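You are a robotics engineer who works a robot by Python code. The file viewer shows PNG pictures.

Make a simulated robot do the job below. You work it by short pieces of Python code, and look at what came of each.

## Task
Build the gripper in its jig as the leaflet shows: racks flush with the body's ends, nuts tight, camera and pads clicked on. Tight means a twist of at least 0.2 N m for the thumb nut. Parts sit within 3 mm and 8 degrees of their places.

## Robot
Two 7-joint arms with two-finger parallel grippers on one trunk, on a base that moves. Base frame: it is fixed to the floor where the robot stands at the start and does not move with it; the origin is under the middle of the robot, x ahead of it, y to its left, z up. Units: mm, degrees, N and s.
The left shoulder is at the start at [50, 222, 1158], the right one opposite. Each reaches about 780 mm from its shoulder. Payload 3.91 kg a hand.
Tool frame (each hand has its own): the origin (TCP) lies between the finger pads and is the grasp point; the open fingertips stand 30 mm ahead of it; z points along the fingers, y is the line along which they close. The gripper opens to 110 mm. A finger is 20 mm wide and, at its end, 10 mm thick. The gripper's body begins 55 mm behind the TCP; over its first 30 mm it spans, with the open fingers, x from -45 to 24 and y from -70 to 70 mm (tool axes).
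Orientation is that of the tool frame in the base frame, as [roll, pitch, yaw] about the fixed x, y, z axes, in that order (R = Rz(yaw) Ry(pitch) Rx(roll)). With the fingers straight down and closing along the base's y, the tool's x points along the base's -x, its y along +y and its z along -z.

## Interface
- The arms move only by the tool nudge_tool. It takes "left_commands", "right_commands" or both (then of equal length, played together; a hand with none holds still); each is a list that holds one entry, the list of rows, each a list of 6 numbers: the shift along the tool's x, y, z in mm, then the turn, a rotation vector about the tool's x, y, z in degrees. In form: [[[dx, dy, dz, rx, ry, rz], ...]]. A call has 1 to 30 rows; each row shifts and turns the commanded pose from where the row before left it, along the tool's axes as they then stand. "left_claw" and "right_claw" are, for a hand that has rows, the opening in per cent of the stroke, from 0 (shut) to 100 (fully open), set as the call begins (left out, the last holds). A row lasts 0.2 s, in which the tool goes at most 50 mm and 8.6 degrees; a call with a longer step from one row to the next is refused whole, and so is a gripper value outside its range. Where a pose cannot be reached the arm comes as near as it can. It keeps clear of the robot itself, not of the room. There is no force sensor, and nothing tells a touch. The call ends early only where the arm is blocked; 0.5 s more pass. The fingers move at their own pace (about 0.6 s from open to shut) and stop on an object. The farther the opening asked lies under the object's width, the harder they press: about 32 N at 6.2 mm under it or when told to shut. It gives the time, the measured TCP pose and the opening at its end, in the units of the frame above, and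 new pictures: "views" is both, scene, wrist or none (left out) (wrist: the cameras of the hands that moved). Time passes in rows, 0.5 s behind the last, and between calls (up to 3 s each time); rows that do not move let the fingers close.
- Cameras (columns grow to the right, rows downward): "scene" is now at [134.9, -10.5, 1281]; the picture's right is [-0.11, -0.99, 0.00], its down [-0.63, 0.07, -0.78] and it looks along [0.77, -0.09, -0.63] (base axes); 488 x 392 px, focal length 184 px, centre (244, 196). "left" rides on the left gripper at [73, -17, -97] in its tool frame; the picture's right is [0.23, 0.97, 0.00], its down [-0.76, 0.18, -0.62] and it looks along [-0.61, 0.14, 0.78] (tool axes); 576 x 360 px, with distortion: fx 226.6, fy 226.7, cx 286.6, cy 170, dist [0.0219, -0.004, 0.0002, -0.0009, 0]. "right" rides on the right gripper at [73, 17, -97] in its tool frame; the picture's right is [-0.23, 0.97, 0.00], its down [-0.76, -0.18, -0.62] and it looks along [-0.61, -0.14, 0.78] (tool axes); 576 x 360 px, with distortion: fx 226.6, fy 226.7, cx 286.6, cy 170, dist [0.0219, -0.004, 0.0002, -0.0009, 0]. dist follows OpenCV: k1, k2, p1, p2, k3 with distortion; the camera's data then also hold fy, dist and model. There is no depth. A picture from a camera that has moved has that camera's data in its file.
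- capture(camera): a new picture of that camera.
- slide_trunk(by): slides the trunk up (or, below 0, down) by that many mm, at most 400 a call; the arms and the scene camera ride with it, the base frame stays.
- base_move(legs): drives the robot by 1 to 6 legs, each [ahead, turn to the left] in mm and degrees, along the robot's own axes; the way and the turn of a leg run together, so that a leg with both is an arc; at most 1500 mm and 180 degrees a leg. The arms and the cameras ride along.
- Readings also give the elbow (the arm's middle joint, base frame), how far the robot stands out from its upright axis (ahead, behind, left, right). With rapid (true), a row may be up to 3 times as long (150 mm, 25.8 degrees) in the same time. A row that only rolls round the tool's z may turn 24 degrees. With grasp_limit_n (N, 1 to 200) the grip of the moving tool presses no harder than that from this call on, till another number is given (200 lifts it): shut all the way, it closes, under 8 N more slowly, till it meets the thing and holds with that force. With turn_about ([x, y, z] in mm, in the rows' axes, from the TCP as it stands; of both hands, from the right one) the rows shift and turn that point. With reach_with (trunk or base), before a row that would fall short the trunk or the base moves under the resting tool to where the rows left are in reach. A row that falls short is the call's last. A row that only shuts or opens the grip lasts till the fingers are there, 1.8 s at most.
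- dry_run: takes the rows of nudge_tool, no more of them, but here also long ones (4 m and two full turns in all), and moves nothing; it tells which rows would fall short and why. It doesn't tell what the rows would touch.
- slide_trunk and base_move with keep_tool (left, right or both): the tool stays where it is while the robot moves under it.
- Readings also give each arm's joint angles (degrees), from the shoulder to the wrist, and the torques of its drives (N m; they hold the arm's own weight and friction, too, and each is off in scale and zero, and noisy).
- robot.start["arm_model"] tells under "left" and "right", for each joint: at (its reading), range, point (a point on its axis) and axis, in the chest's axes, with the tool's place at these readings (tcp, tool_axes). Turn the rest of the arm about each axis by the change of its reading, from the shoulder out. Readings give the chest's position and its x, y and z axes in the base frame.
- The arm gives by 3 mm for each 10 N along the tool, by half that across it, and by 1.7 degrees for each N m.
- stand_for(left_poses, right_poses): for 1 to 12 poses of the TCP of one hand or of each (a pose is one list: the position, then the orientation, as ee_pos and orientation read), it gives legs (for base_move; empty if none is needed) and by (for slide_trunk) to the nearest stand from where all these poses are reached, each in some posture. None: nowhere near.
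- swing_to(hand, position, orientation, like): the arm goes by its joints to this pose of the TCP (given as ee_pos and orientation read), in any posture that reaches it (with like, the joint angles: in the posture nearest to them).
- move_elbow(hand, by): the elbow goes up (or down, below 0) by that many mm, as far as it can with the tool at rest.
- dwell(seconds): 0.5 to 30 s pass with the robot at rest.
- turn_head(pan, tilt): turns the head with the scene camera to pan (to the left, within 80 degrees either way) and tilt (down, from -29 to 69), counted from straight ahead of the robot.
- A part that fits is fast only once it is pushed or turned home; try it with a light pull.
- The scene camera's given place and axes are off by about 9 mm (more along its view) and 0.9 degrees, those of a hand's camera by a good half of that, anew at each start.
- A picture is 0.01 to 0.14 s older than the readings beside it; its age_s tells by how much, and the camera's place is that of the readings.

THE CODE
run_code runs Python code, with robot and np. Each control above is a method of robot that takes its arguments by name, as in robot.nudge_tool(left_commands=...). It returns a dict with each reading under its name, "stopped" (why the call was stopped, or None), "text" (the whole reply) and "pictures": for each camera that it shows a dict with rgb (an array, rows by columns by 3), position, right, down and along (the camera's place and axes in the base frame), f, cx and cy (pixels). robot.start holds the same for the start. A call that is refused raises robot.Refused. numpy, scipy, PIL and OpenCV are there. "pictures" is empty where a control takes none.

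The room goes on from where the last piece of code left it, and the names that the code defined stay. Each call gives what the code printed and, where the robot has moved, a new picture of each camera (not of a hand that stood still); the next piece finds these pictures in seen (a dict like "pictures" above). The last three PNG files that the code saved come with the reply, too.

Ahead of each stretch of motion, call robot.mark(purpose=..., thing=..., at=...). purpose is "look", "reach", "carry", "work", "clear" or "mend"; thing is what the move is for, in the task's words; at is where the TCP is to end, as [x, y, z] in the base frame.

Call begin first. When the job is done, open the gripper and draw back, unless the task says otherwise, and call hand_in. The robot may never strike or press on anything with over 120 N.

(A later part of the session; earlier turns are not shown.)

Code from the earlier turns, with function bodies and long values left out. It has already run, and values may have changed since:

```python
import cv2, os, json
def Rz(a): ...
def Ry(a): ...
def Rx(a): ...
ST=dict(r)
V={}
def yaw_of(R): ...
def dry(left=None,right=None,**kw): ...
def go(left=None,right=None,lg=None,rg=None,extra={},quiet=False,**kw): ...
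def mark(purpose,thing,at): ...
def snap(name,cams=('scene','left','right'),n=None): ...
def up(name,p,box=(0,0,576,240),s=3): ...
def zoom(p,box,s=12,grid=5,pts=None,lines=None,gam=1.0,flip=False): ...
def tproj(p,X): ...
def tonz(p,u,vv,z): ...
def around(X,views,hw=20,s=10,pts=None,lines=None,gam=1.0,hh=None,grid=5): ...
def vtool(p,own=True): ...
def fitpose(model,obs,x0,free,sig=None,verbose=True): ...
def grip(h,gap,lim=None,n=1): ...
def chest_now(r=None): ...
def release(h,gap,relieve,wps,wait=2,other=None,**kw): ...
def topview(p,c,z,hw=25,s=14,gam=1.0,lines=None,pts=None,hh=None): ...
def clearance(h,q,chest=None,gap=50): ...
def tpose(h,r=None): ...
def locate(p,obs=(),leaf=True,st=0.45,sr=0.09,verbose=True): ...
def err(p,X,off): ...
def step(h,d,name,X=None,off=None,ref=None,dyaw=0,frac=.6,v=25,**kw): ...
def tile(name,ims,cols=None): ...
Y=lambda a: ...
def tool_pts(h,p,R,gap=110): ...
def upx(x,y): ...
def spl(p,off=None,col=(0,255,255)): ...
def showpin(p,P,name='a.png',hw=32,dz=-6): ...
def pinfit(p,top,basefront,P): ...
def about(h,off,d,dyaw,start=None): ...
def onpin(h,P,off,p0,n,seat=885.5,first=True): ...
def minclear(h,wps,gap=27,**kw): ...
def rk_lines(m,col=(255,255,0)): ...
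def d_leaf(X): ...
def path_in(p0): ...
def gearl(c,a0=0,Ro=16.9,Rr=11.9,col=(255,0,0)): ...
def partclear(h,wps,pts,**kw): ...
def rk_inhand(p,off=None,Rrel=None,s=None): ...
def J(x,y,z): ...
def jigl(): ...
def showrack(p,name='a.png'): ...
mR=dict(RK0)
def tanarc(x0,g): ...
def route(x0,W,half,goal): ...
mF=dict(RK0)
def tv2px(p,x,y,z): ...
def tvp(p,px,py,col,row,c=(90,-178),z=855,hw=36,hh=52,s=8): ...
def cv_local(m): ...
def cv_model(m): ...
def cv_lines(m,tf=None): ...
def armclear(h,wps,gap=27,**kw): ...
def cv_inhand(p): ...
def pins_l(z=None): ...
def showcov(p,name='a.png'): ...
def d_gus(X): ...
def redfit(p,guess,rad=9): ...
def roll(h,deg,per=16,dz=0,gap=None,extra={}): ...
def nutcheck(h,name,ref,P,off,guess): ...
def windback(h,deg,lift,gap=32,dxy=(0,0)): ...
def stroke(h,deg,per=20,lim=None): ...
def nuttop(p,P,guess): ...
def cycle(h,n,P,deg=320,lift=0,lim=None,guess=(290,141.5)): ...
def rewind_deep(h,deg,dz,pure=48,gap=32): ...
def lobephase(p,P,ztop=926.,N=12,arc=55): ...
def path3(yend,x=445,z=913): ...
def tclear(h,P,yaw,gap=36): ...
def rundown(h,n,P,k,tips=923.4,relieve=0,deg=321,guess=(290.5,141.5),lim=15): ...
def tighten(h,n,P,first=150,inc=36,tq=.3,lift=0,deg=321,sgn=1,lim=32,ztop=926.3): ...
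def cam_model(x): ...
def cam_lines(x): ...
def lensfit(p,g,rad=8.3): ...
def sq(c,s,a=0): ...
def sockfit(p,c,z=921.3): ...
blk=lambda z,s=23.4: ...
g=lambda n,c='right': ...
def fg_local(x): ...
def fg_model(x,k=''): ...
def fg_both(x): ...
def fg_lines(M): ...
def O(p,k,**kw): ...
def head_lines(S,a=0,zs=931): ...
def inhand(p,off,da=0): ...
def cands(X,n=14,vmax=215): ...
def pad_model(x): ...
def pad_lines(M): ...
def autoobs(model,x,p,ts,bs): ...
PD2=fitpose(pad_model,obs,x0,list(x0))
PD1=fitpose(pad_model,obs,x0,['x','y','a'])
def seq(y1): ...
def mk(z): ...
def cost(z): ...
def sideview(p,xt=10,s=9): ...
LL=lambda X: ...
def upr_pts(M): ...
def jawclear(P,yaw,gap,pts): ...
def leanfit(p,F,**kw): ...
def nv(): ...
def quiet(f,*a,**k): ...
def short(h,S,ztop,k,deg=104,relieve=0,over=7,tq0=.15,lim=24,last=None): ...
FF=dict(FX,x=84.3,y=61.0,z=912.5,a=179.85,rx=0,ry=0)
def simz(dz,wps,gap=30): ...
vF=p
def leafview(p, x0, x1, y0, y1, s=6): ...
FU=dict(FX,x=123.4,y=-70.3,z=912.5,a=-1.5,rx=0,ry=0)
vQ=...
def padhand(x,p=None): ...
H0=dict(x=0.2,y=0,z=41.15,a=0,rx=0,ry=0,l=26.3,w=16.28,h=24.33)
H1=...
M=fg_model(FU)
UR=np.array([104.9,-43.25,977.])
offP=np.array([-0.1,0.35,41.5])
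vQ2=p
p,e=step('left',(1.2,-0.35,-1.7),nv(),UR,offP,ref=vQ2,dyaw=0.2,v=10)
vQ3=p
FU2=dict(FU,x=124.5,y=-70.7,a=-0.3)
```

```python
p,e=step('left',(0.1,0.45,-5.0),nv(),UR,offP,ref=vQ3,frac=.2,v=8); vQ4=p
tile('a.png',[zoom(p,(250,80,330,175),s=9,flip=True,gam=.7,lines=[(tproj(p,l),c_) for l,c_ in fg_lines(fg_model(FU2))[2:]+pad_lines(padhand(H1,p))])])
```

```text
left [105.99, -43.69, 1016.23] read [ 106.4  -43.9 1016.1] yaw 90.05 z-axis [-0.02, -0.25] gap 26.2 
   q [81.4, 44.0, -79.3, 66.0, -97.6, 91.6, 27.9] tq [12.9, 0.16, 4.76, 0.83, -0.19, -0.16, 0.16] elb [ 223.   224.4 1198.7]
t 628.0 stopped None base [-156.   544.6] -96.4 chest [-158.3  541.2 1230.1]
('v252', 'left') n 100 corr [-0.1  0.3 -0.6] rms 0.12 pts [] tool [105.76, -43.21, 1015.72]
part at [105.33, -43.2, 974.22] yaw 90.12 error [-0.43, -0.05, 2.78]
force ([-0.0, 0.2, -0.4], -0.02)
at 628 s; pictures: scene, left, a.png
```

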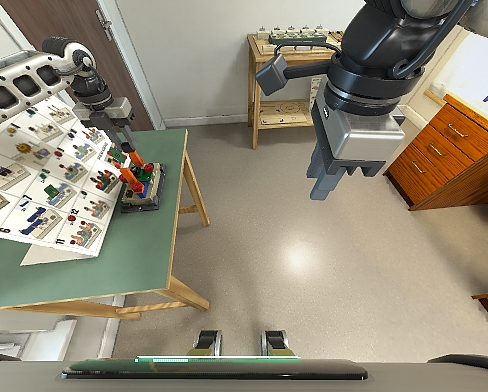

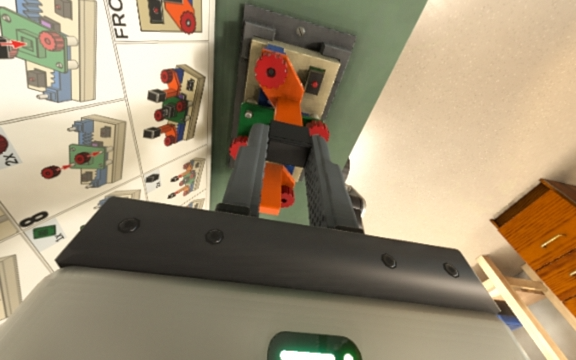

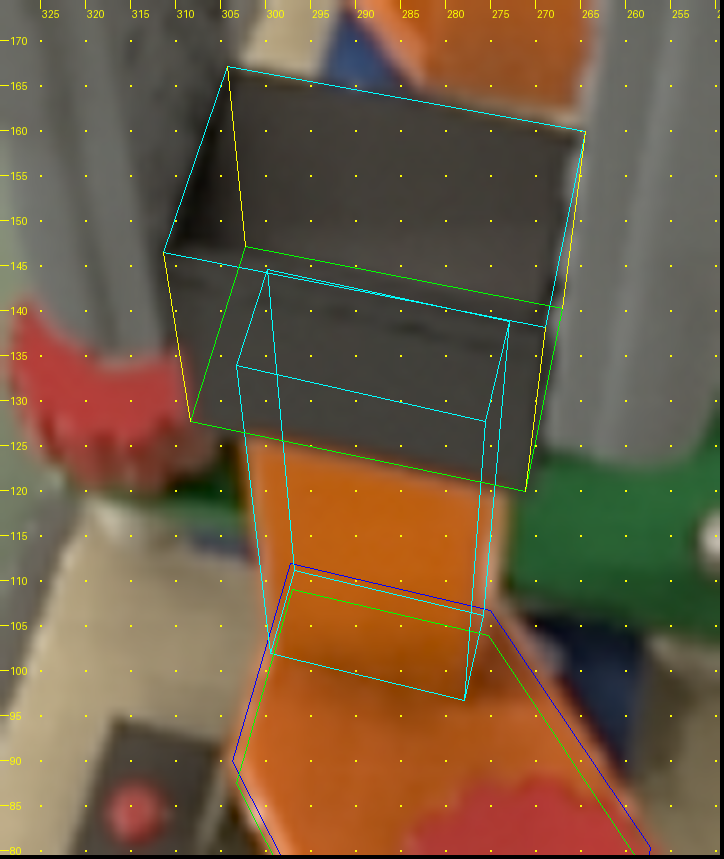

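```python
mark('work','first pad, pressed home on the rear finger',(105,-43.2,997))
p,e=step('left',(-0.4,0.1,-14.0),nv(),UR,offP,ref=vQ3,frac=.5,v=14); vQ5=p
tile('a.png',[zoom(p,(250,80,330,175),s=9,flip=True,gam=.7,lines=[(tproj(p,l),c_) for l,c_ in fg_lines(fg_model(FU2))[2:]+pad_lines(padhand(H1,p))])])
```

```text
left [105.44, -44.42, 1000.44] read [ 106.3  -44.8 1000.1] yaw 90.09 z-axis [-0.03, -0.18] gap 26.2 
   q [79.9, 43.5, -79.7, 65.2, -98.1, 89.8, 27.6] tq [12.66, 0.38, 4.88, 1.38, -0.24, -0.15, 0.17] elb [ 220.7  218.1 1190.7]
t 629.8 stopped None base [-156.   544.6] -96.4 chest [-158.5  541.4 1230.1]
('v253', 'left') n 85 corr [-0.6  0.1  0.3] rms 0.12 pts [] tool [104.77, -44.22, 1000.79]
part at [104.38, -44.21, 959.29] yaw 90.13 error [0.52, 0.96, 17.71]
force ([0.0, 0.2, -0.4], -0.02)
at 630 s; pictures: scene, left, a.png
```

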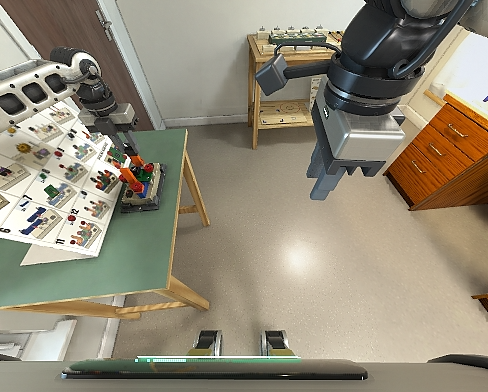

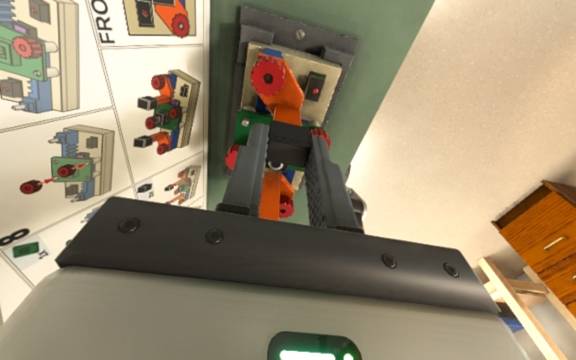

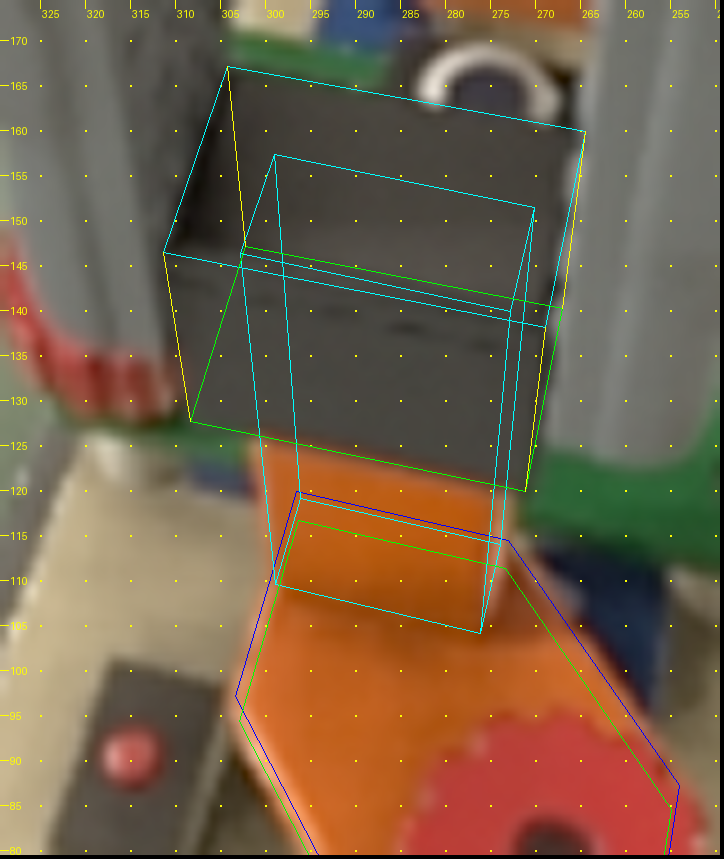

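```python
p,e=step('left',(0.0,1.1,-6.0),nv(),UR,offP,ref=vQ3,frac=.3,v=8); vQ6=p
tile('a.png',[zoom(p,(250,60,330,175),s=8,flip=True,gam=.7,lines=[(tproj(p,l),c_) for l,c_ in fg_lines(fg_model(FU2))[2:]+pad_lines(padhand(H1,p))])])
```

```text
left [104.82, -43.73, 997.57] read [105.4 -44.3 997. ] yaw 90.08 z-axis [0.07, -0.08] gap 26.2 
   q [79.6, 43.5, -79.7, 65.2, -98.1, 89.6, 27.6] tq [10.2, 0.54, 3.18, 1.11, -0.02, -0.09, 0.1] elb [ 219.6  220.8 1193.6]
t 631.2 stopped None base [-156.   544.6] -96.4 chest [-158.6  541.8 1230.2]
('v254', 'left') n 70 corr [0.2 0.5 0.2] rms 0.12 pts [] tool [104.95, -43.17, 997.81]
part at [104.61, -43.06, 956.31] yaw 90.12 error [0.29, -0.19, 20.69]
force ([0.4, -0.5, 4.9], 0.04)
at 631 s; pictures: scene, left, a.png
```

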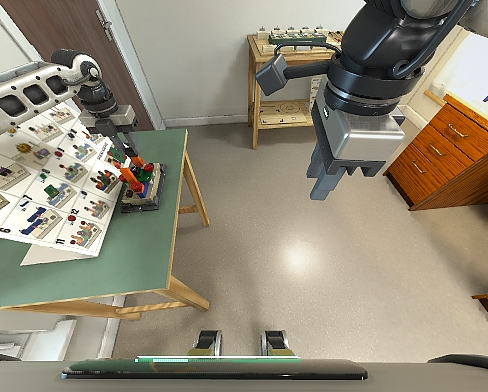

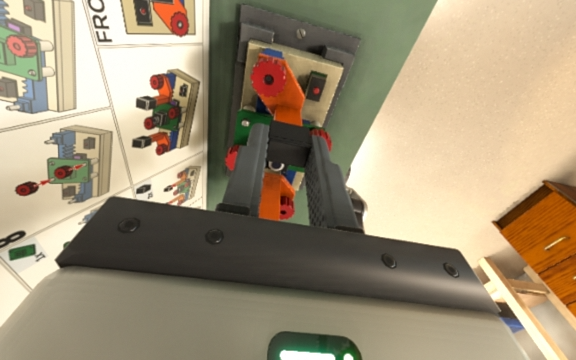

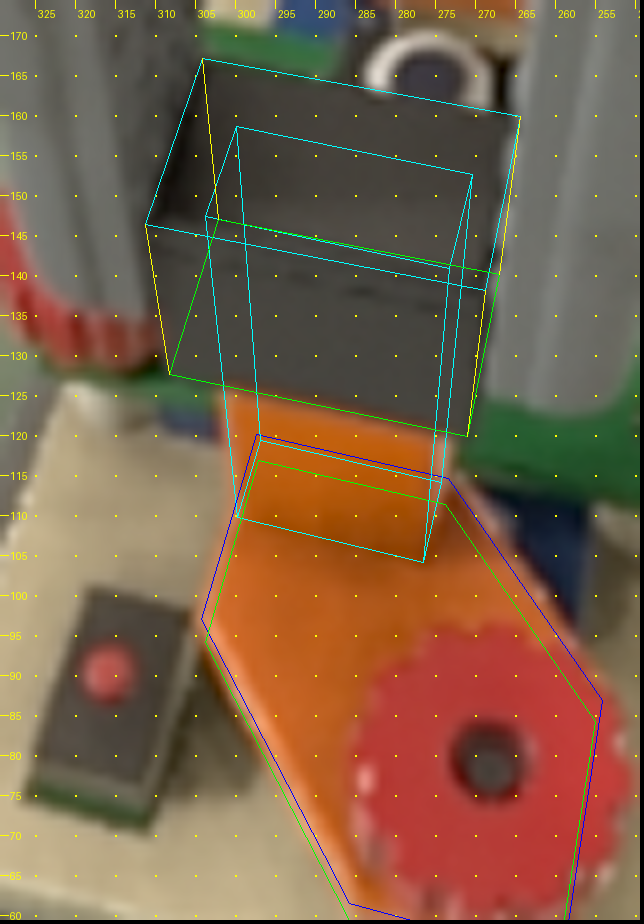

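```python
p,e=step('left',(0.0,0.0,-6.8),nv(),UR,offP,ref=vQ3,frac=.3,v=8); vQ7=p
tile('a.png',[zoom(q_,(250,30,330,175),s=6,flip=True,gam=.7,lines=[(tproj(q_,l),c_) for l,c_ in fg_lines(fg_model(FU2))[2:]+pad_lines(padhand(H1,q_))]) for q_ in (vQ6,p)],cols=2)
```

```text
left [104.69, -43.28, 997.78] read [105.4 -43.7 998.4] yaw 90.12 z-axis [0.34, -0.31] gap 26.2 
   q [79.5, 43.2, -79.8, 64.9, -98.5, 89.6, 27.6] tq [4.76, -0.05, 1.1, 0.34, -0.11, -0.88, 0.2] elb [ 221.1  222.2 1191.8]
t 632.5 stopped None base [-156.   544.6] -96.4 chest [-158.3  542.7 1230.6]
('v255', 'left') n 82 corr [-0.3  0.  -0.2] rms 0.13 pts [] tool [104.17, -43.14, 997.73]
part at [104.04, -43.1, 956.23] yaw 90.09 error [0.86, -0.15, 20.77]
force ([1.7, 3.5, 16.5], -0.07)
at 633 s; pictures: scene, a.png
```

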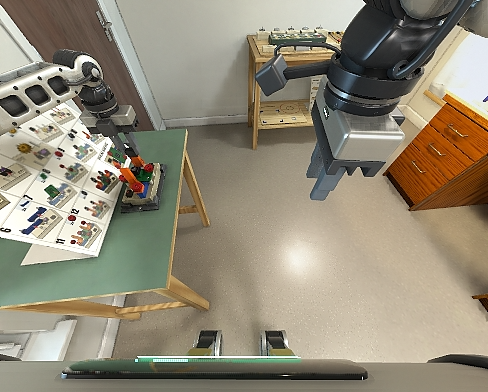

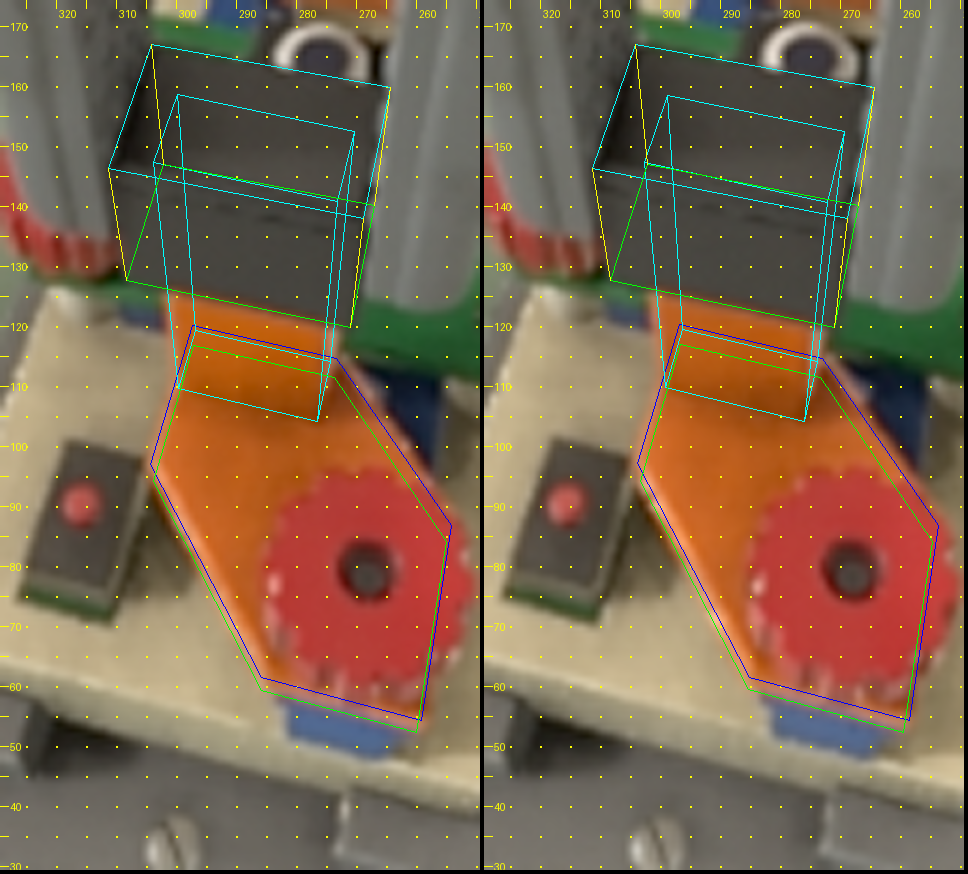

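```python
p,e=step('left',(0.3,0.4,-3.7),nv(),UR,offP,ref=vQ3,frac=.3,v=8); vQ8=p
def shift(p0,p1,box):
    x0,y0,x1,y1=box; f=lambda p:cv2.GaussianBlur(p['rgb'].astype(np.float32).mean(2)+p['rgb'][...,0].astype(np.float32)-p['rgb'][...,2],(0,0),.8)
    A_,B_=f(p0),f(p1); W_=np.array([[1,0,x0],[0,1,y0]],np.float32)
    cc,W_=cv2.findTransformECC(np.ascontiguousarray(A_[y0:y1,x0:x1]),B_,W_,cv2.MOTION_TRANSLATION,(3,80,1e-5),None,1); return np.round(W_[:,2]-[x0,y0],2).tolist(),round(cc,3)
bx=dict(foot=(255,62,300,112),padtop=(285,158,304,172),switch=(305,70,330,104))
for k_,b_ in bx.items(): print(k_,[shift(vQ6,q_,b_) for q_ in (vQ5,vQ7,vQ8)])
```

```text
left [104.36, -43.25, 997.55] read [105.2 -43.5 998.2] yaw 90.03 z-axis [0.34, -0.57] gap 26.3 
   q [79.4, 43.4, -79.8, 65.2, -98.6, 89.2, 27.7] tq [3.39, 1.27, -0.93, 0.35, 0.04, -0.4, 0.12] elb [ 221.6  221.5 1189.8]
t 633.4 stopped None base [-156.   544.6] -96.4 chest [-158.7  543.2 1230.6]
('v256', 'left') n 80 corr [-0.2  0.1 -0.2] rms 0.12 pts [] tool [103.92, -43.0, 997.47]
part at [103.76, -43.23, 955.97] yaw 90.10 error [1.14, -0.02, 21.03]
force ([0.7, 1.0, 19.9], 0.01)
foot [([-0.45, -0.89], 0.992), ([-0.09, 0.15], 0.996), ([-0.47, 0.62], 0.995)]
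padtop [([-1.03, -0.81], 0.981), ([-0.39, 0.21], 0.994), ([-1.17, 1.1], 0.934)]
switch [([-1.12, 0.25], 0.995), ([-0.26, 0.2], 0.999), ([-0.77, 0.74], 0.998)]
at 633 s; pictures: scene
```

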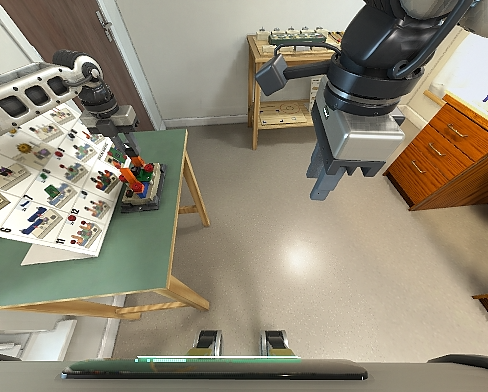

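```python
mark('work','first pad, light pull to check',(104.5,-43.1,999.5))
p,e=step('left',(0.2,-0.2,15.6),nv(),UR,offP,ref=vQ3,frac=.5,v=14); vQ9=p
for k_,b_ in bx.items(): print(k_,[shift(vQ6,q_,b_) for q_ in (vQ9,)])
tile('a.png',[zoom(q_,(250,30,330,175),s=6,flip=True,gam=.7,lines=[(tproj(q_,l),c_) for l,c_ in fg_lines(fg_model(FU2))[2:]+pad_lines(padhand(H1,q_))]) for q_ in (vQ6,p)],cols=2)
```

```text
left [106.14, -42.12, 998.35] read [107.  -42.9 998.1] yaw 90.02 z-axis [-0.15, -0.26] gap 26.2 
   q [79.6, 44.0, -79.6, 66.0, -98.1, 89.6, 27.9] tq [14.63, 0.25, 5.95, 1.13, -0.23, -0.24, 0.23] elb [ 223.7  222.2 1193.4]
t 635.0 stopped None base [-156.   544.6] -96.4 chest [-157.7  541.3 1229.7]
('v257', 'left') n 76 corr [-0.5 -0.2  0.1] rms 0.11 pts [] tool [105.6, -42.26, 998.52]
part at [105.17, -42.25, 957.03] yaw 90.09 error [-0.27, -1.0, 19.97]
force ([0.1, 0.6, -4.0], -0.09)
foot [([-0.36, 0.49], 0.995)]
padtop [([0.38, -0.3], 0.967)]
switch [([0.55, -0.73], 0.994)]
at 635 s; pictures: scene, a.png
```

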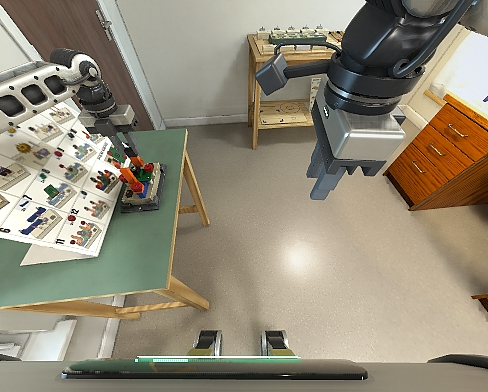

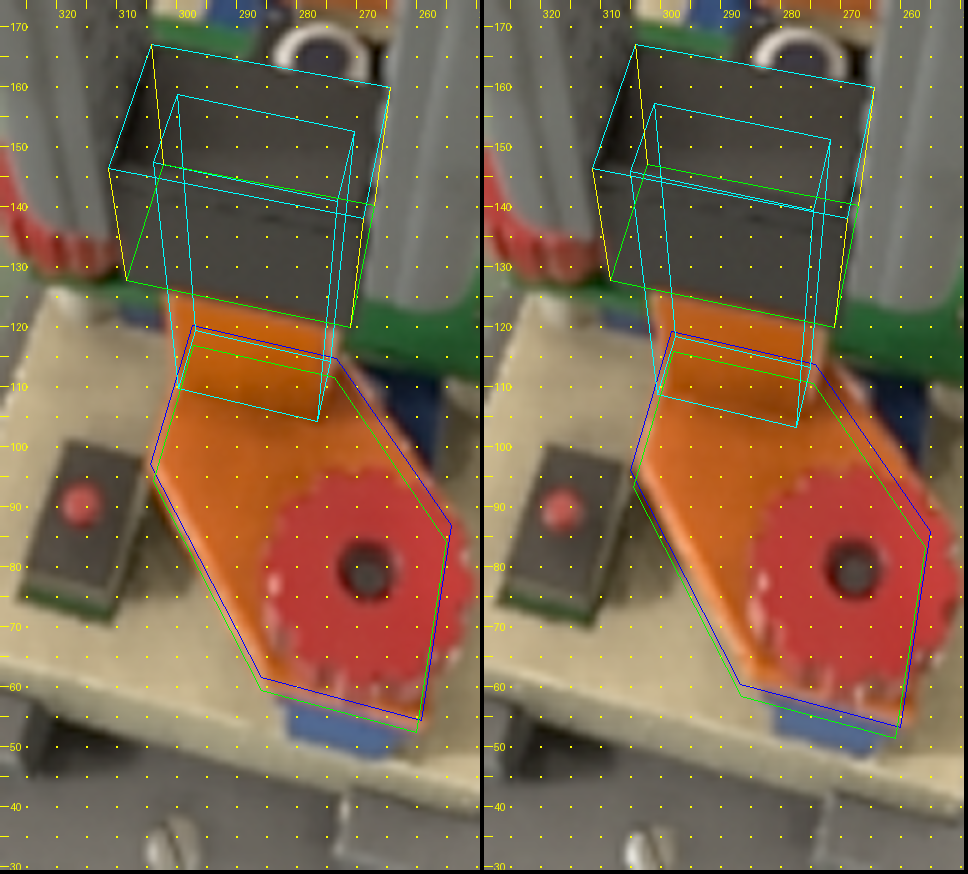

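```python
P0,R0=tpose('left')
wc=[(P0+[-0.5,-0.5,34],R0,80)]
w6=[((125,60,1035),Y(55)),((142,245,1000),Y(12)),((235,324,965),Y(-1)),((365,326,950),Y(-1)),((480,285,942),Y(-1)),((496.8,200,928),Y(-1)),((496.8,150.4,918),Y(-1))]
q0=np.array(ST['left_joint angles']); cp,cR=chest_now(); simz(0,wc+w6+[((496.8,150.4,891),Y(-1))],42)
print(armclear('left',wc+w6,42,w=40),minclear('left',wc+w6,42,w=40)); dry(left=wc+w6+[((496.8,150.4,891),Y(-1))],w=40)
```

```text
[ 106.  -43. 1032.] 90 err 0.0 [ 75.  93. 295.] margin 21 j6 [ 83.  44. -79.  67. -97.  94.  28.]
   [ 125   60 1035] 55 err 0.0 [ 54.  99. 222.] margin 21 j6 [ 80.  64. -78.  99. -94.  94.   6.]
   [ 142  245 1000] 12 err 0.0 [ 58.  82. 166.] margin 5 j4 [ 72.  95. -83. 139. -97.  82. -26.]
   [235 324 965] -1 err 0.0 [ 98.  27. 164.] margin 3 j4 [  66.  121.  -94.  140. -102.   64.  -64.]
   [365 326 950] -1 err 0.0 [ 55.  30. 169.] margin 4 j4 [ 66. 123. -98. 115. -89.  59. -94.]
   [480 285 942] -1 err 0.0 [58. 37. 54.] margin 24 j2 [  70.  110.  -99.   81.  -78.   64. -116.]
   [497. 200. 928.] -1 err 0.0 [88. 60. 37.] margin 37 j2 [  71.   92.  -98.   61.  -75.   67. -119.]
   [497. 150. 918.] -1 err 0.0 [57. 54. 37.] margin 44 j4 [  71.   81.  -98.   46.  -73.   69. -122.]
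   [497. 150. 891.] -1 err 0.0 [46. 48. 37.] margin 40 j4 [  67.   78.  -99.   42.  -68.   65. -125.]
(array([54.4, 24.2, 37.1]), array([ 120.,   36., 1034.])) [ 23.9 226.9 314.1 969. ]
rows 30 every row is in reach
at 635 s; pictures: scene
```

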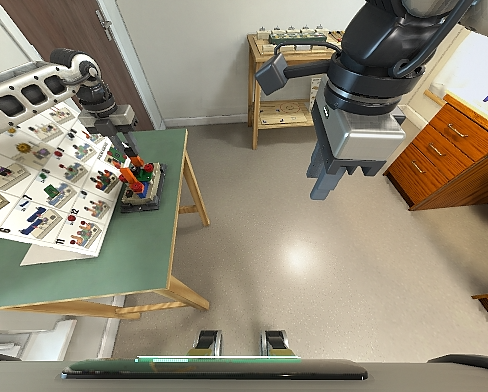

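```python
mark('clear','first pad',P0+[-0.5,-0.5,34])
release('left',42,(-0.5,-0.4,-1.8),wc,w=36)
p=snap(nv(),('left',))['left']; locate(p); vR2=p
PR=dict(PD2,x=104.6,y=-43,z=956.2,a=0)
tile('a.png',[zoom(p,(240,25,340,185),s=6,flip=True,gam=.7,lines=[(tproj(p,l),c_) for l,c_ in fg_lines(fg_model(FU2))[4:6]+pad_lines(pad_model(PR))+rk_lines(mR)[2:3]]),zoom(p,(240,25,340,185),s=6,flip=True,gam=.7)],cols=2)
```

```text
left [105.04, -42.84, 1032.71] read [ 105.3  -43.5 1032.8] yaw 89.99 z-axis [0.06, -0.26] gap 42.1 
   q [82.9, 44.1, -78.6, 66.5, -97.3, 93.6, 28.2] tq [13.56, 0.11, 4.91, 0.89, -0.06, 0.04, 0.09] elb [ 221.8  222.3 1206.3]
t 636.8 stopped None base [-156.   544.6] -96.4 chest [-157.9  541.6 1229.9]
('v258', 'left') n 96 corr [0.2 0.1 0.1] rms 0.11 pts [] tool [105.04, -42.7, 1032.89]
at 637 s; pictures: scene, left, a.png
```

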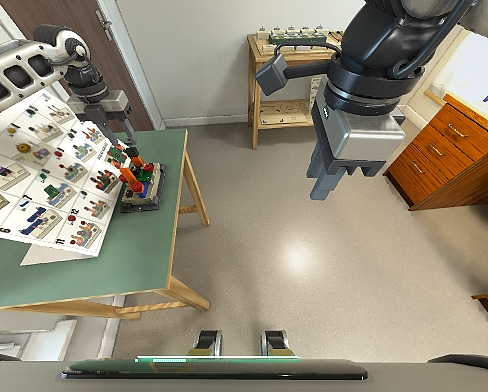

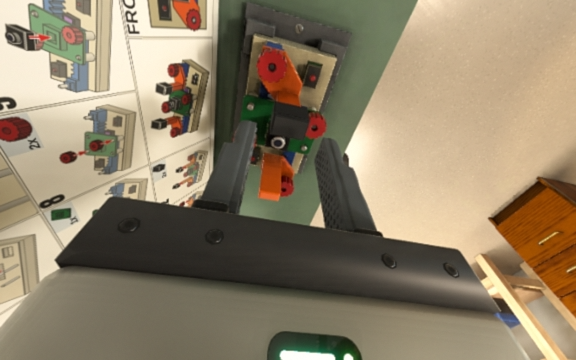

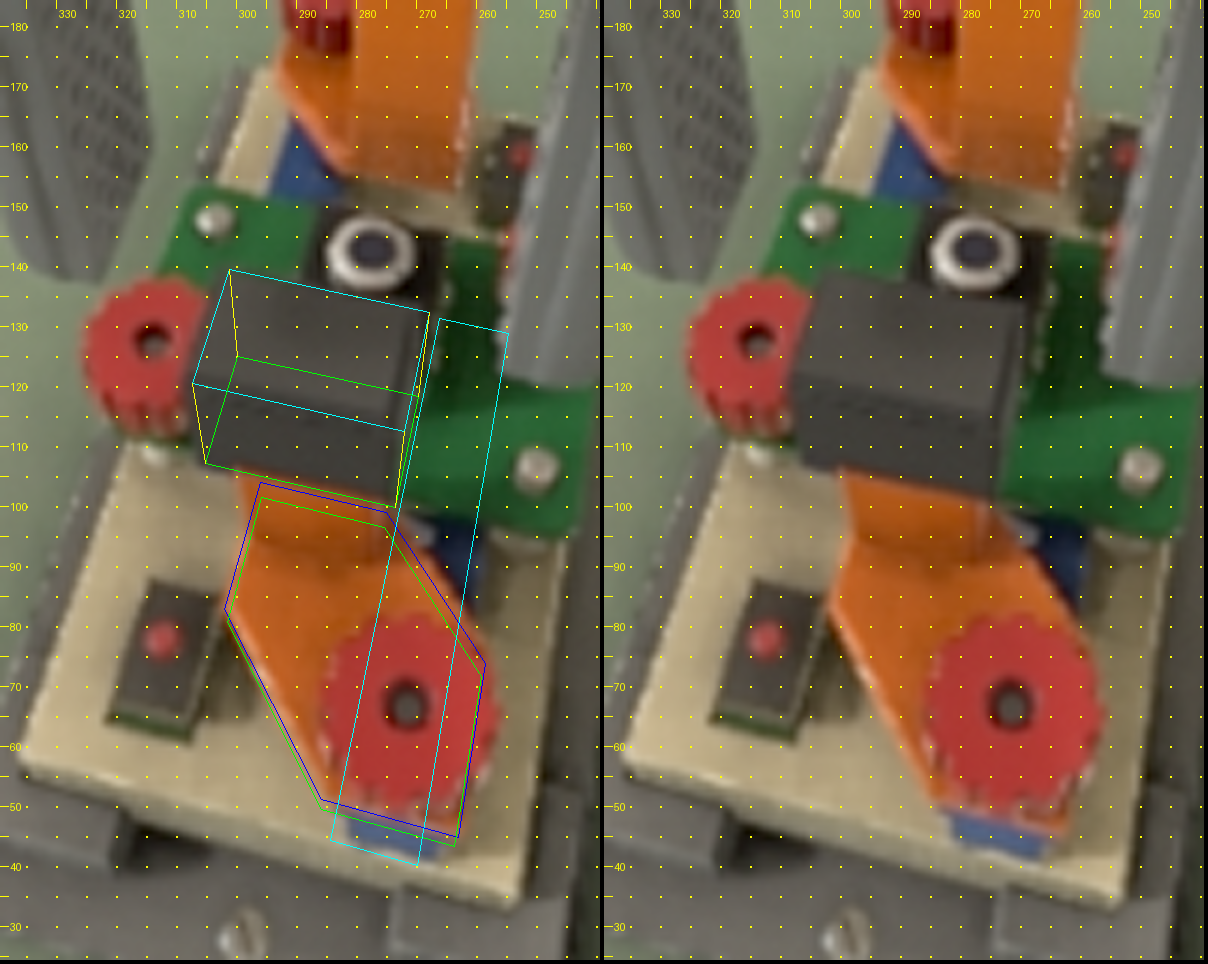

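```python
ims=[]
for q_ in (V['v245']['left'],vQ,vQ6,vR2):
    ims.append(topview(q_,(120,-75),886.8,hw=14,hh=30,s=12,gam=.8,lines=rk_lines(mR)[2:3]))
tile('a.png',ims,cols=4)
for q_ in (V['v245']['left'],vQ,vQ6,vQ9,vR2):
    g_=tproj(q_,(123.5,-70,934.6))[0]; u=redfit(q_,g_,7); print(q_['name'],np.round(tonz(q_,u[0],u[1],934.6),2))
```

```text
v245 [123.6 -70.3 934.6]
v249 [123.8 -70.6 934.6]
v254 [124.5 -70.  934.6]
v257 [125.3 -68.8 934.6]
v258 [123.8 -69.3 934.6]
at 637 s; pictures: a.png
```

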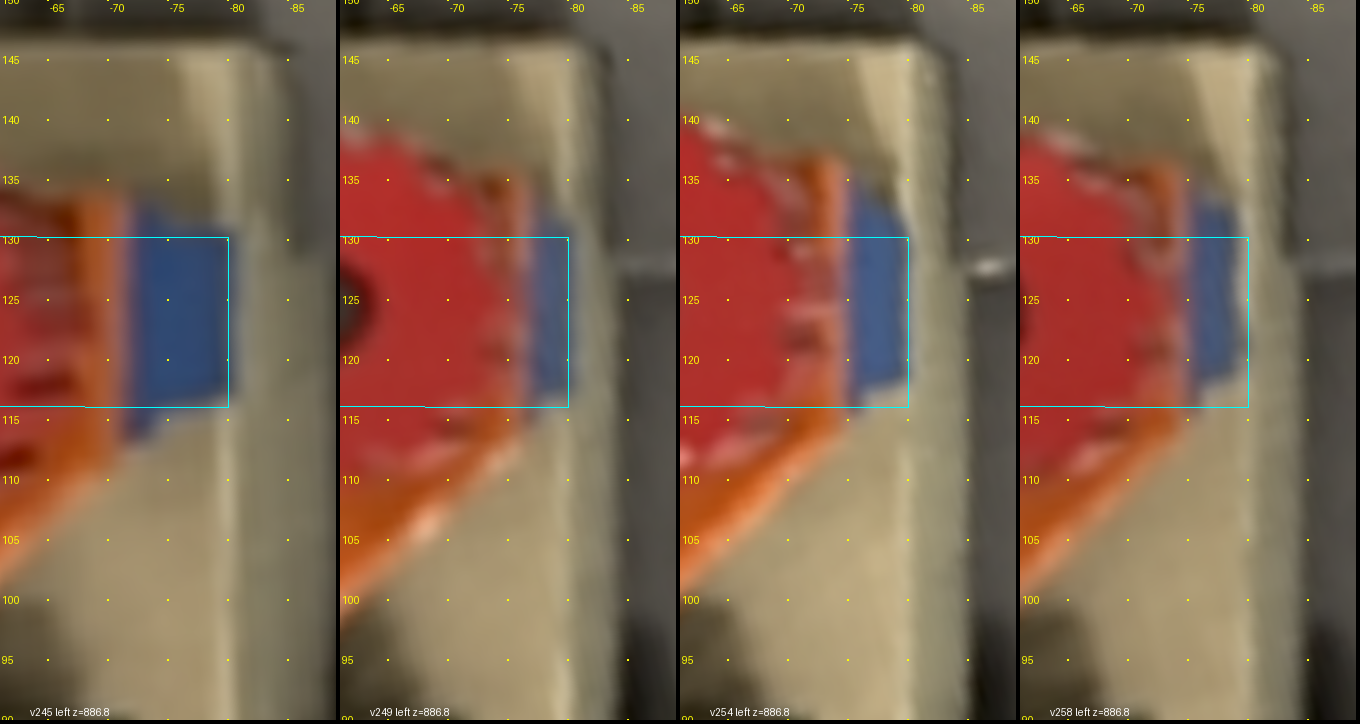

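```python
w6=[((125,60,1035),Y(55)),((140,248,1000),Y(12)),((230,327,965),Y(-1)),((365,328,950),Y(-1)),((480,285,942),Y(-1)),((496.8,200,928),Y(-1)),((496.8,150.4,918),Y(-1),100)]
t=dry(left=w6,w=40); print(armclear('left',w6,42,w=40),minclear('left',w6,42,w=40))
if 'every row' in t:
    mark('reach','second pad',(496.8,150.4,891))
    go(left=w6,lg=42,w=40)
    p=snap(nv(),('left',))['left']; locate(p); vP=p
    print(clearance('left',np.array(ST['left_joint angles']),None,42))
    tile('a.png',around(np.array([PD1['x'],PD1['y'],865]),[p],hw=38,s=10,gam=.55,lines=pad_lines(pad_model(PD1)))+around(np.array([PD1['x'],PD1['y'],865]),[p],hw=38,s=10,gam=.55),cols=2)
```

```text
rows 28 every row is in reach
(array([54.5, 28.2, 37.1]), array([ 119.,   28., 1034.])) [ 28.4 227.9 319.6 967.6]
left [496.26, 150.81, 917.38] read [497.1 150.8 918. ] yaw -1.02 z-axis [-0.22, 0.32] gap 42.1 
   q [70.6, 80.1, -97.5, 44.7, -72.7, 69.6, -122.9] tq [5.45, 4.84, 3.21, -1.27, -0.21, -0.13, 0.2] elb [ 336.1  369.3 1203.7]
t 642.8 stopped None base [-156.   544.6] -96.4 chest [-157.9  541.6 1229.6]
('v259', 'left') no landmarks; tool [496.27, 150.82, 917.38]
(np.float64(55.65974310359054), np.float64(54.128471714141384), np.float64(36.461757466297854))
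at 643 s; pictures: scene, left, a.png
```

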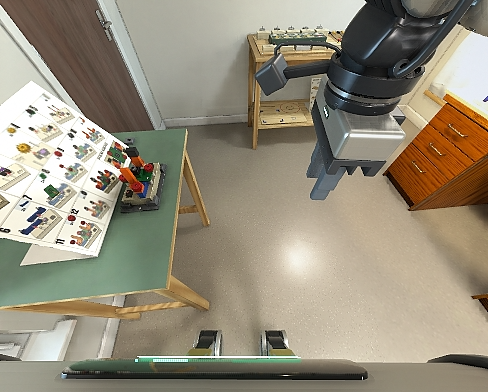

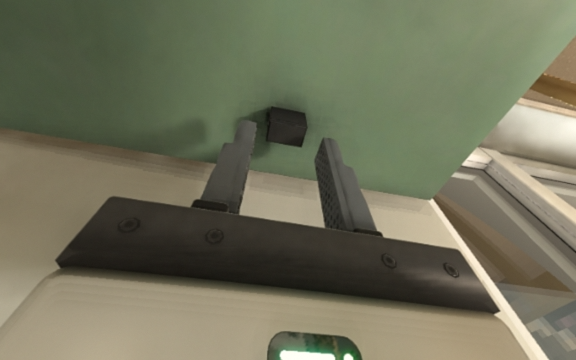

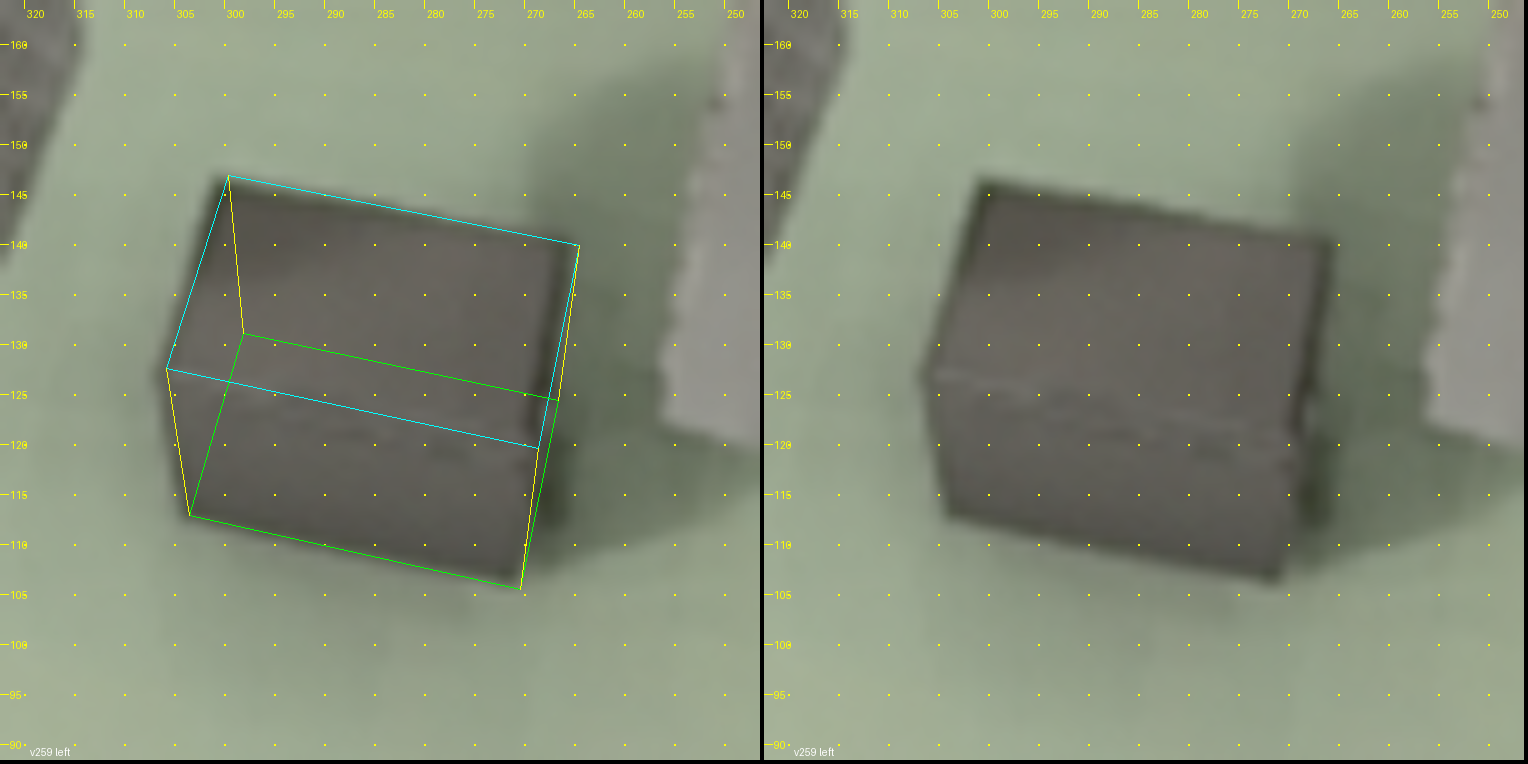

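```python
PDn=fitpose(pad_model,autoobs(pad_model,PD1,vP,[(301,146.8),(265.3,140.5),(307,127)],[(304.3,112.6),(270.7,106)]),PD1,['x','y','a'])
tp,tR=vtool(vP); d=np.array([PDn['x'],PDn['y'],891.5])-tp; print(d,PDn['a']-90-yaw_of(tR))
p,_=step('left',d,nv(),dyaw=float(np.clip(PDn['a']-90-yaw_of(tR),-2.5,2.5)),v=45)
if np.hypot(*(vtool(p)[0][:2]-[PDn['x'],PDn['y']]))<2.5:
    grip('left',0,lim=32); p=snap(nv(),('left',))['left']; locate(p); vP3=p
tile('a.png',[zoom(p,(250,105,325,180),s=12,flip=True,gam=.55,lines=[(tproj(p,l),c_) for l,c_ in pad_lines(padhand(H1,p))])])
```

```text
{'x': '496.77+-0.11', 'y': '150.55+-0.10', 'a': '90.64+-0.40'} res [-0.1 -0.1  0.4 -0.  -0.4  0.2 -0.1 -0.   0.2 -0. ]
[  0.5  -0.3 -25.9] 1.6411804412532667
left [496.89, 150.03, 891.34] read [497.6 149.  890.8] yaw 0.71 z-axis [-0.32, -0.17] gap 42.1 
   q [65.6, 77.1, -97.8, 40.5, -68.0, 65.9, -123.9] tq [6.46, 6.58, 2.7, -1.69, -0.18, -0.07, 0.22] elb [ 331.4  358.1 1192.2]
t 644.1 stopped None base [-156.   544.6] -96.4 chest [-157.9  541.5 1229.6]
('v260', 'left') no landmarks; tool [496.89, 150.03, 891.34]
left [497.37, 150.23, 891.52] read [497.9 149.1 891. ] yaw 0.71 z-axis [-0.28, -0.16] gap 26.2 
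   q [65.6, 77.1, -97.8, 40.4, -68.1, 65.9, -123.9] tq [6.31, 6.24, 2.73, -1.56, -0.14, -0.12, 0.13] elb [ 331.4  358.1 1192.2]
t 644.8 stopped None base [-156.   544.6] -96.4 chest [-157.9  541.6 1229.6]
('v261', 'left') no landmarks; tool [497.37, 150.24, 891.52]
at 645 s; pictures: scene, left, a.png
```

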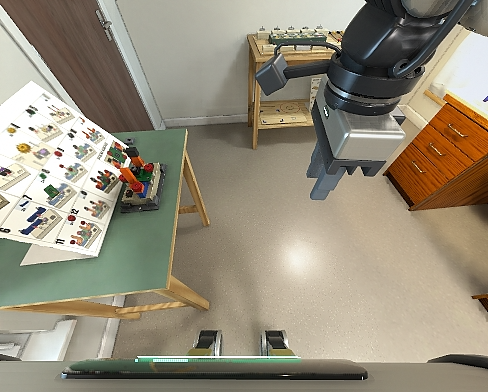

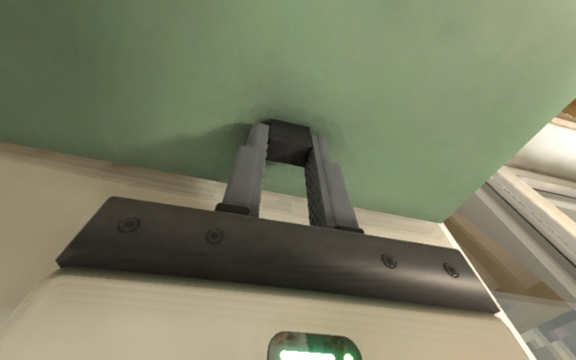

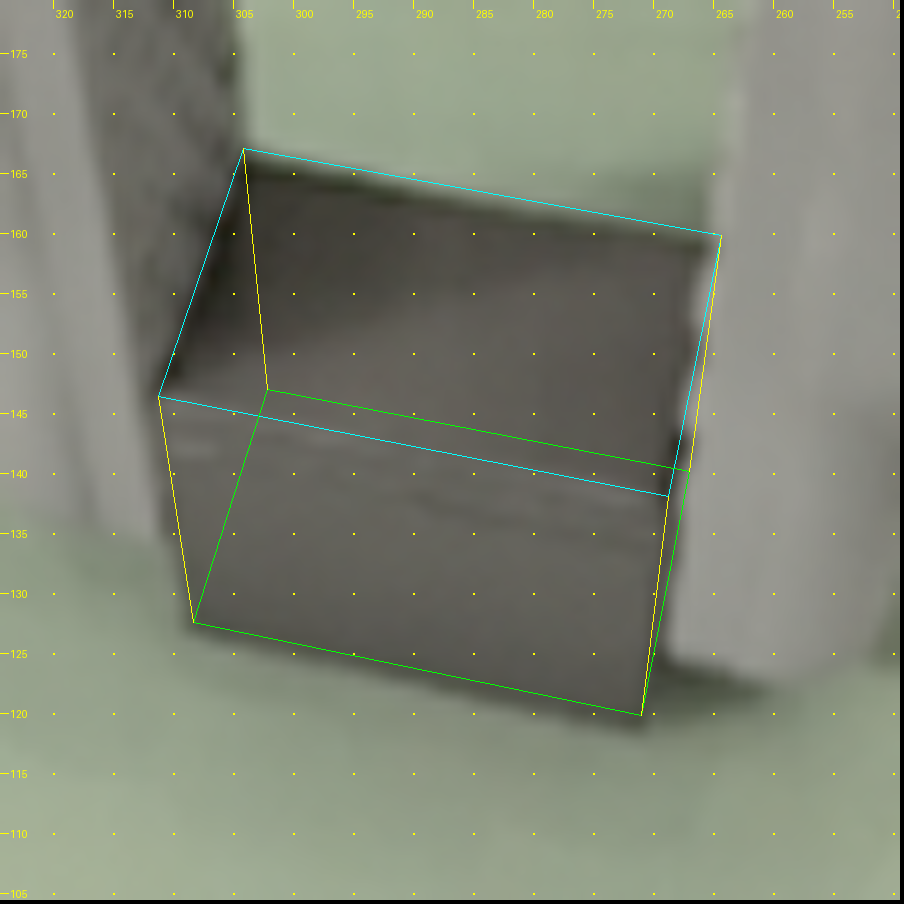

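```python
w7=[((497,152,912),Y(0),90),((496.8,200,930),Y(-1)),((480,285,945),Y(-1)),((365,328,952),Y(-1)),((230,327,970),Y(-3)),((138,248,1015),Y(-32)),((108,90,1050),Y(-78)),((104.2,34.2,1050),Y(-90)),((104.2,34.2,1046),Y(-90),50)]
t=dry(left=w7,w=40); print(armclear('left',w7,27,w=40),minclear('left',w7,27,w=40))
if 'every row' in t:
    mark('carry','second pad onto the front finger',(104.2,34.2,998))
    go(left=w7,w=40)
    p=snap(nv(),('left',))['left']; locate(p); vT=p
    tile('a.png',[zoom(p,(245,85,330,180),s=11,flip=True,gam=.6)])
    tile('b.png',[zoom(p,(240,25,340,185),s=6,flip=True,gam=.7,lines=[(tproj(p,l),c_) for l,c_ in fg_lines(fg_model(FF))[2:6]+rk_lines(mF)[2:3]]),zoom(p,(240,25,340,185),s=6,flip=True,gam=.7)],cols=2)
```

```text
rows 26 every row is in reach
(array([46.5, 28.2, 35.7]), array([497., 150., 892.])) [ 28.2 231.2 321.2 972.3]
left [104.44, 33.98, 1043.99] read [ 104.7   32.9 1043.7] yaw -90.07 z-axis [0.28, 0.27] gap 26.2 
   q [80.1, 56.8, -75.6, 91.6, -95.3, 96.6, -139.7] tq [10.76, 0.52, 5.68, 0.77, 0.0, 0.02, 0.11] elb [ 273.5  263.7 1205.4]
t 650.5 stopped None base [-156.   544.6] -96.4 chest [-157.8  541.7 1229.8]
('v262', 'left') n 114 corr [-0.2 -0.4 -0.8] rms 0.16 pts [] tool [104.35, 33.6, 1043.2]
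at 650 s; pictures: scene, left, a.png, b.png
```

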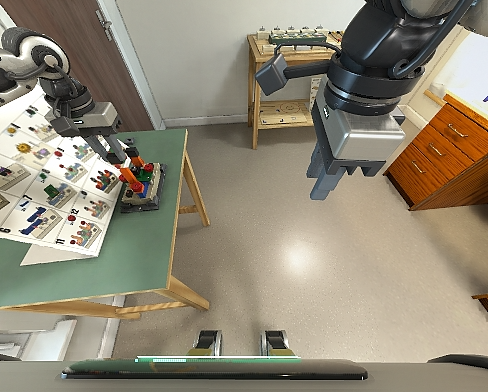

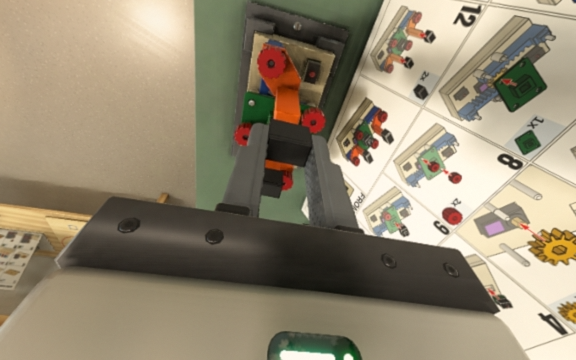

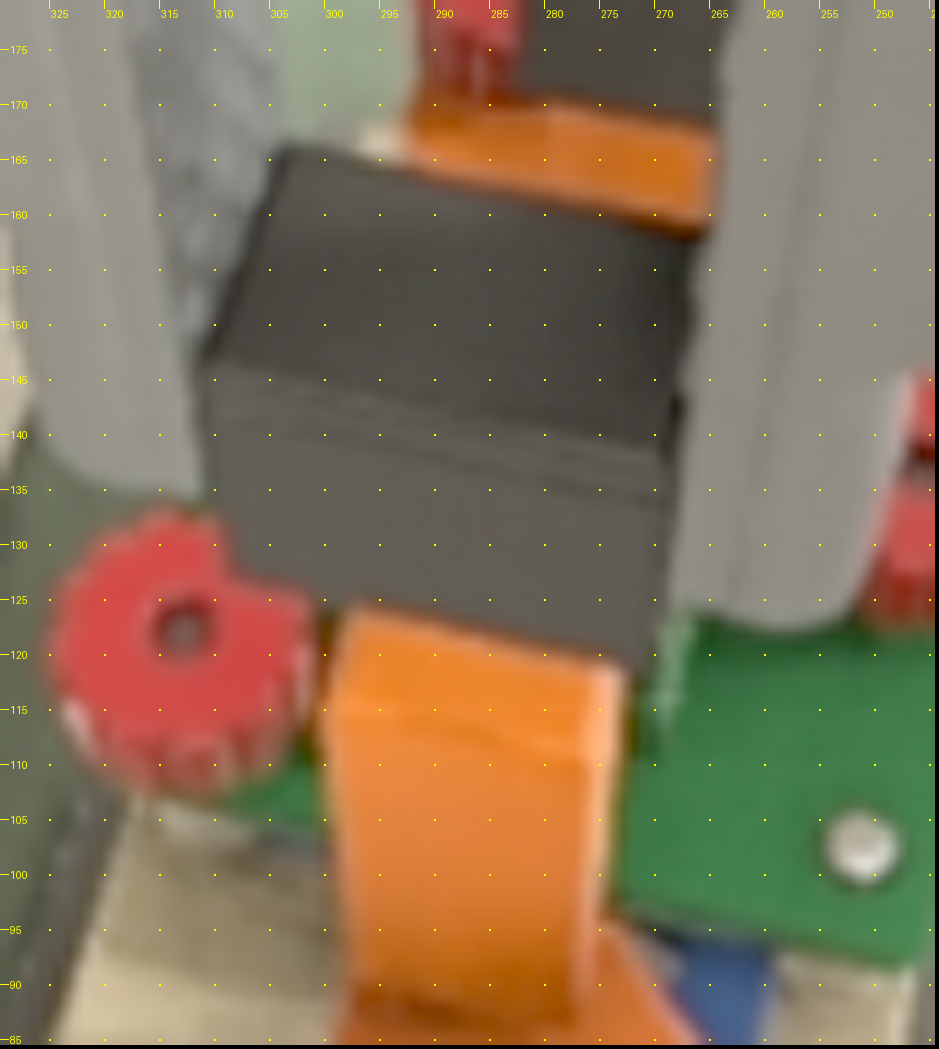

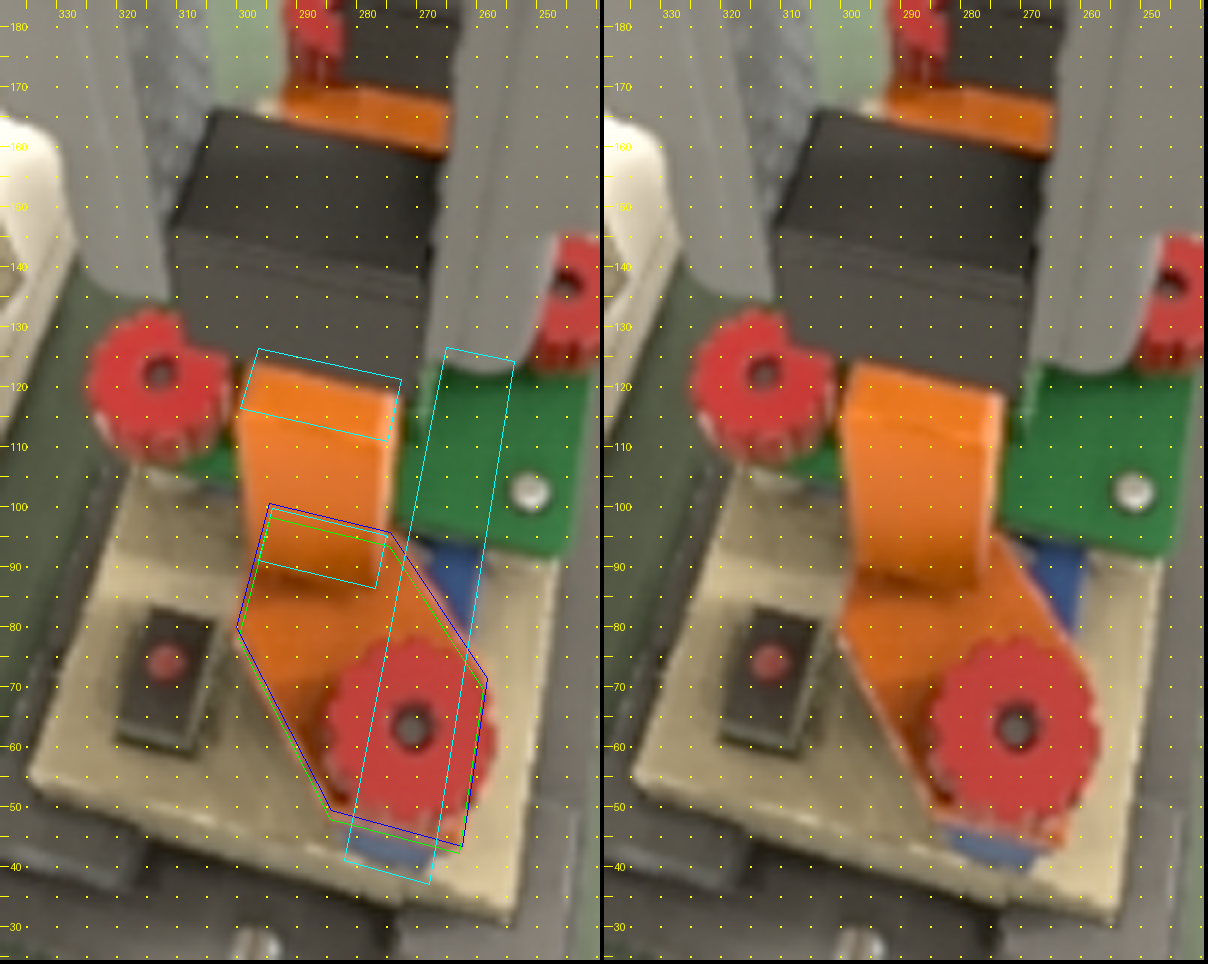

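```python
H2=fitpose(lambda x:padhand(x,vT),O(vT,'',tmp=(303.7,166.3),tmm=(264.9,158.8),bpp=(308.3,126.6),bpm=(271,118.6)),H0,['x','y','z','a','ry'],sig=dict(z=.6,ry=.7,a=1))
print([np.round(tonz(vT,*q,977),2).tolist() for q in ((300.3,115.2),(275.0,109.7),(297.9,124.3),(272.9,119))])
u=redfit(vT,tproj(vT,(84.3,61,934.6))[0],7); print(np.round(tonz(vT,u[0],u[1],934.6),2))
tile('a.png',[topview(vT,(104,34),977,hw=14,hh=18,s=18,gam=1.3),topview(vQ,(104,-43),977,hw=14,hh=18,s=18,gam=1.3),topview(vT,(87,68),886.8,hw=14,hh=27,s=12,gam=.8,lines=rk_lines(mF)[2:3]),topview(vF,(87,68),886.8,hw=14,hh=27,s=12,gam=.8,lines=rk_lines(mF)[2:3])],cols=4)
```

```text
{'x': '0.60+-0.29', 'y': '0.32+-0.12', 'z': '41.74+-0.47', 'a': '-0.35+-0.38', 'ry': '0.20+-0.57'} res [ 0.4 -0.1 -0.6 -0.   0.2  0.1  0.1  0.1]
[[114.5, 38.98, 977.0], [94.28, 38.87, 977.0], [114.7, 31.01, 977.0], [94.2, 30.91, 977.0]]
[ 84.5  60.4 934.6]
at 650 s; pictures: a.png
```

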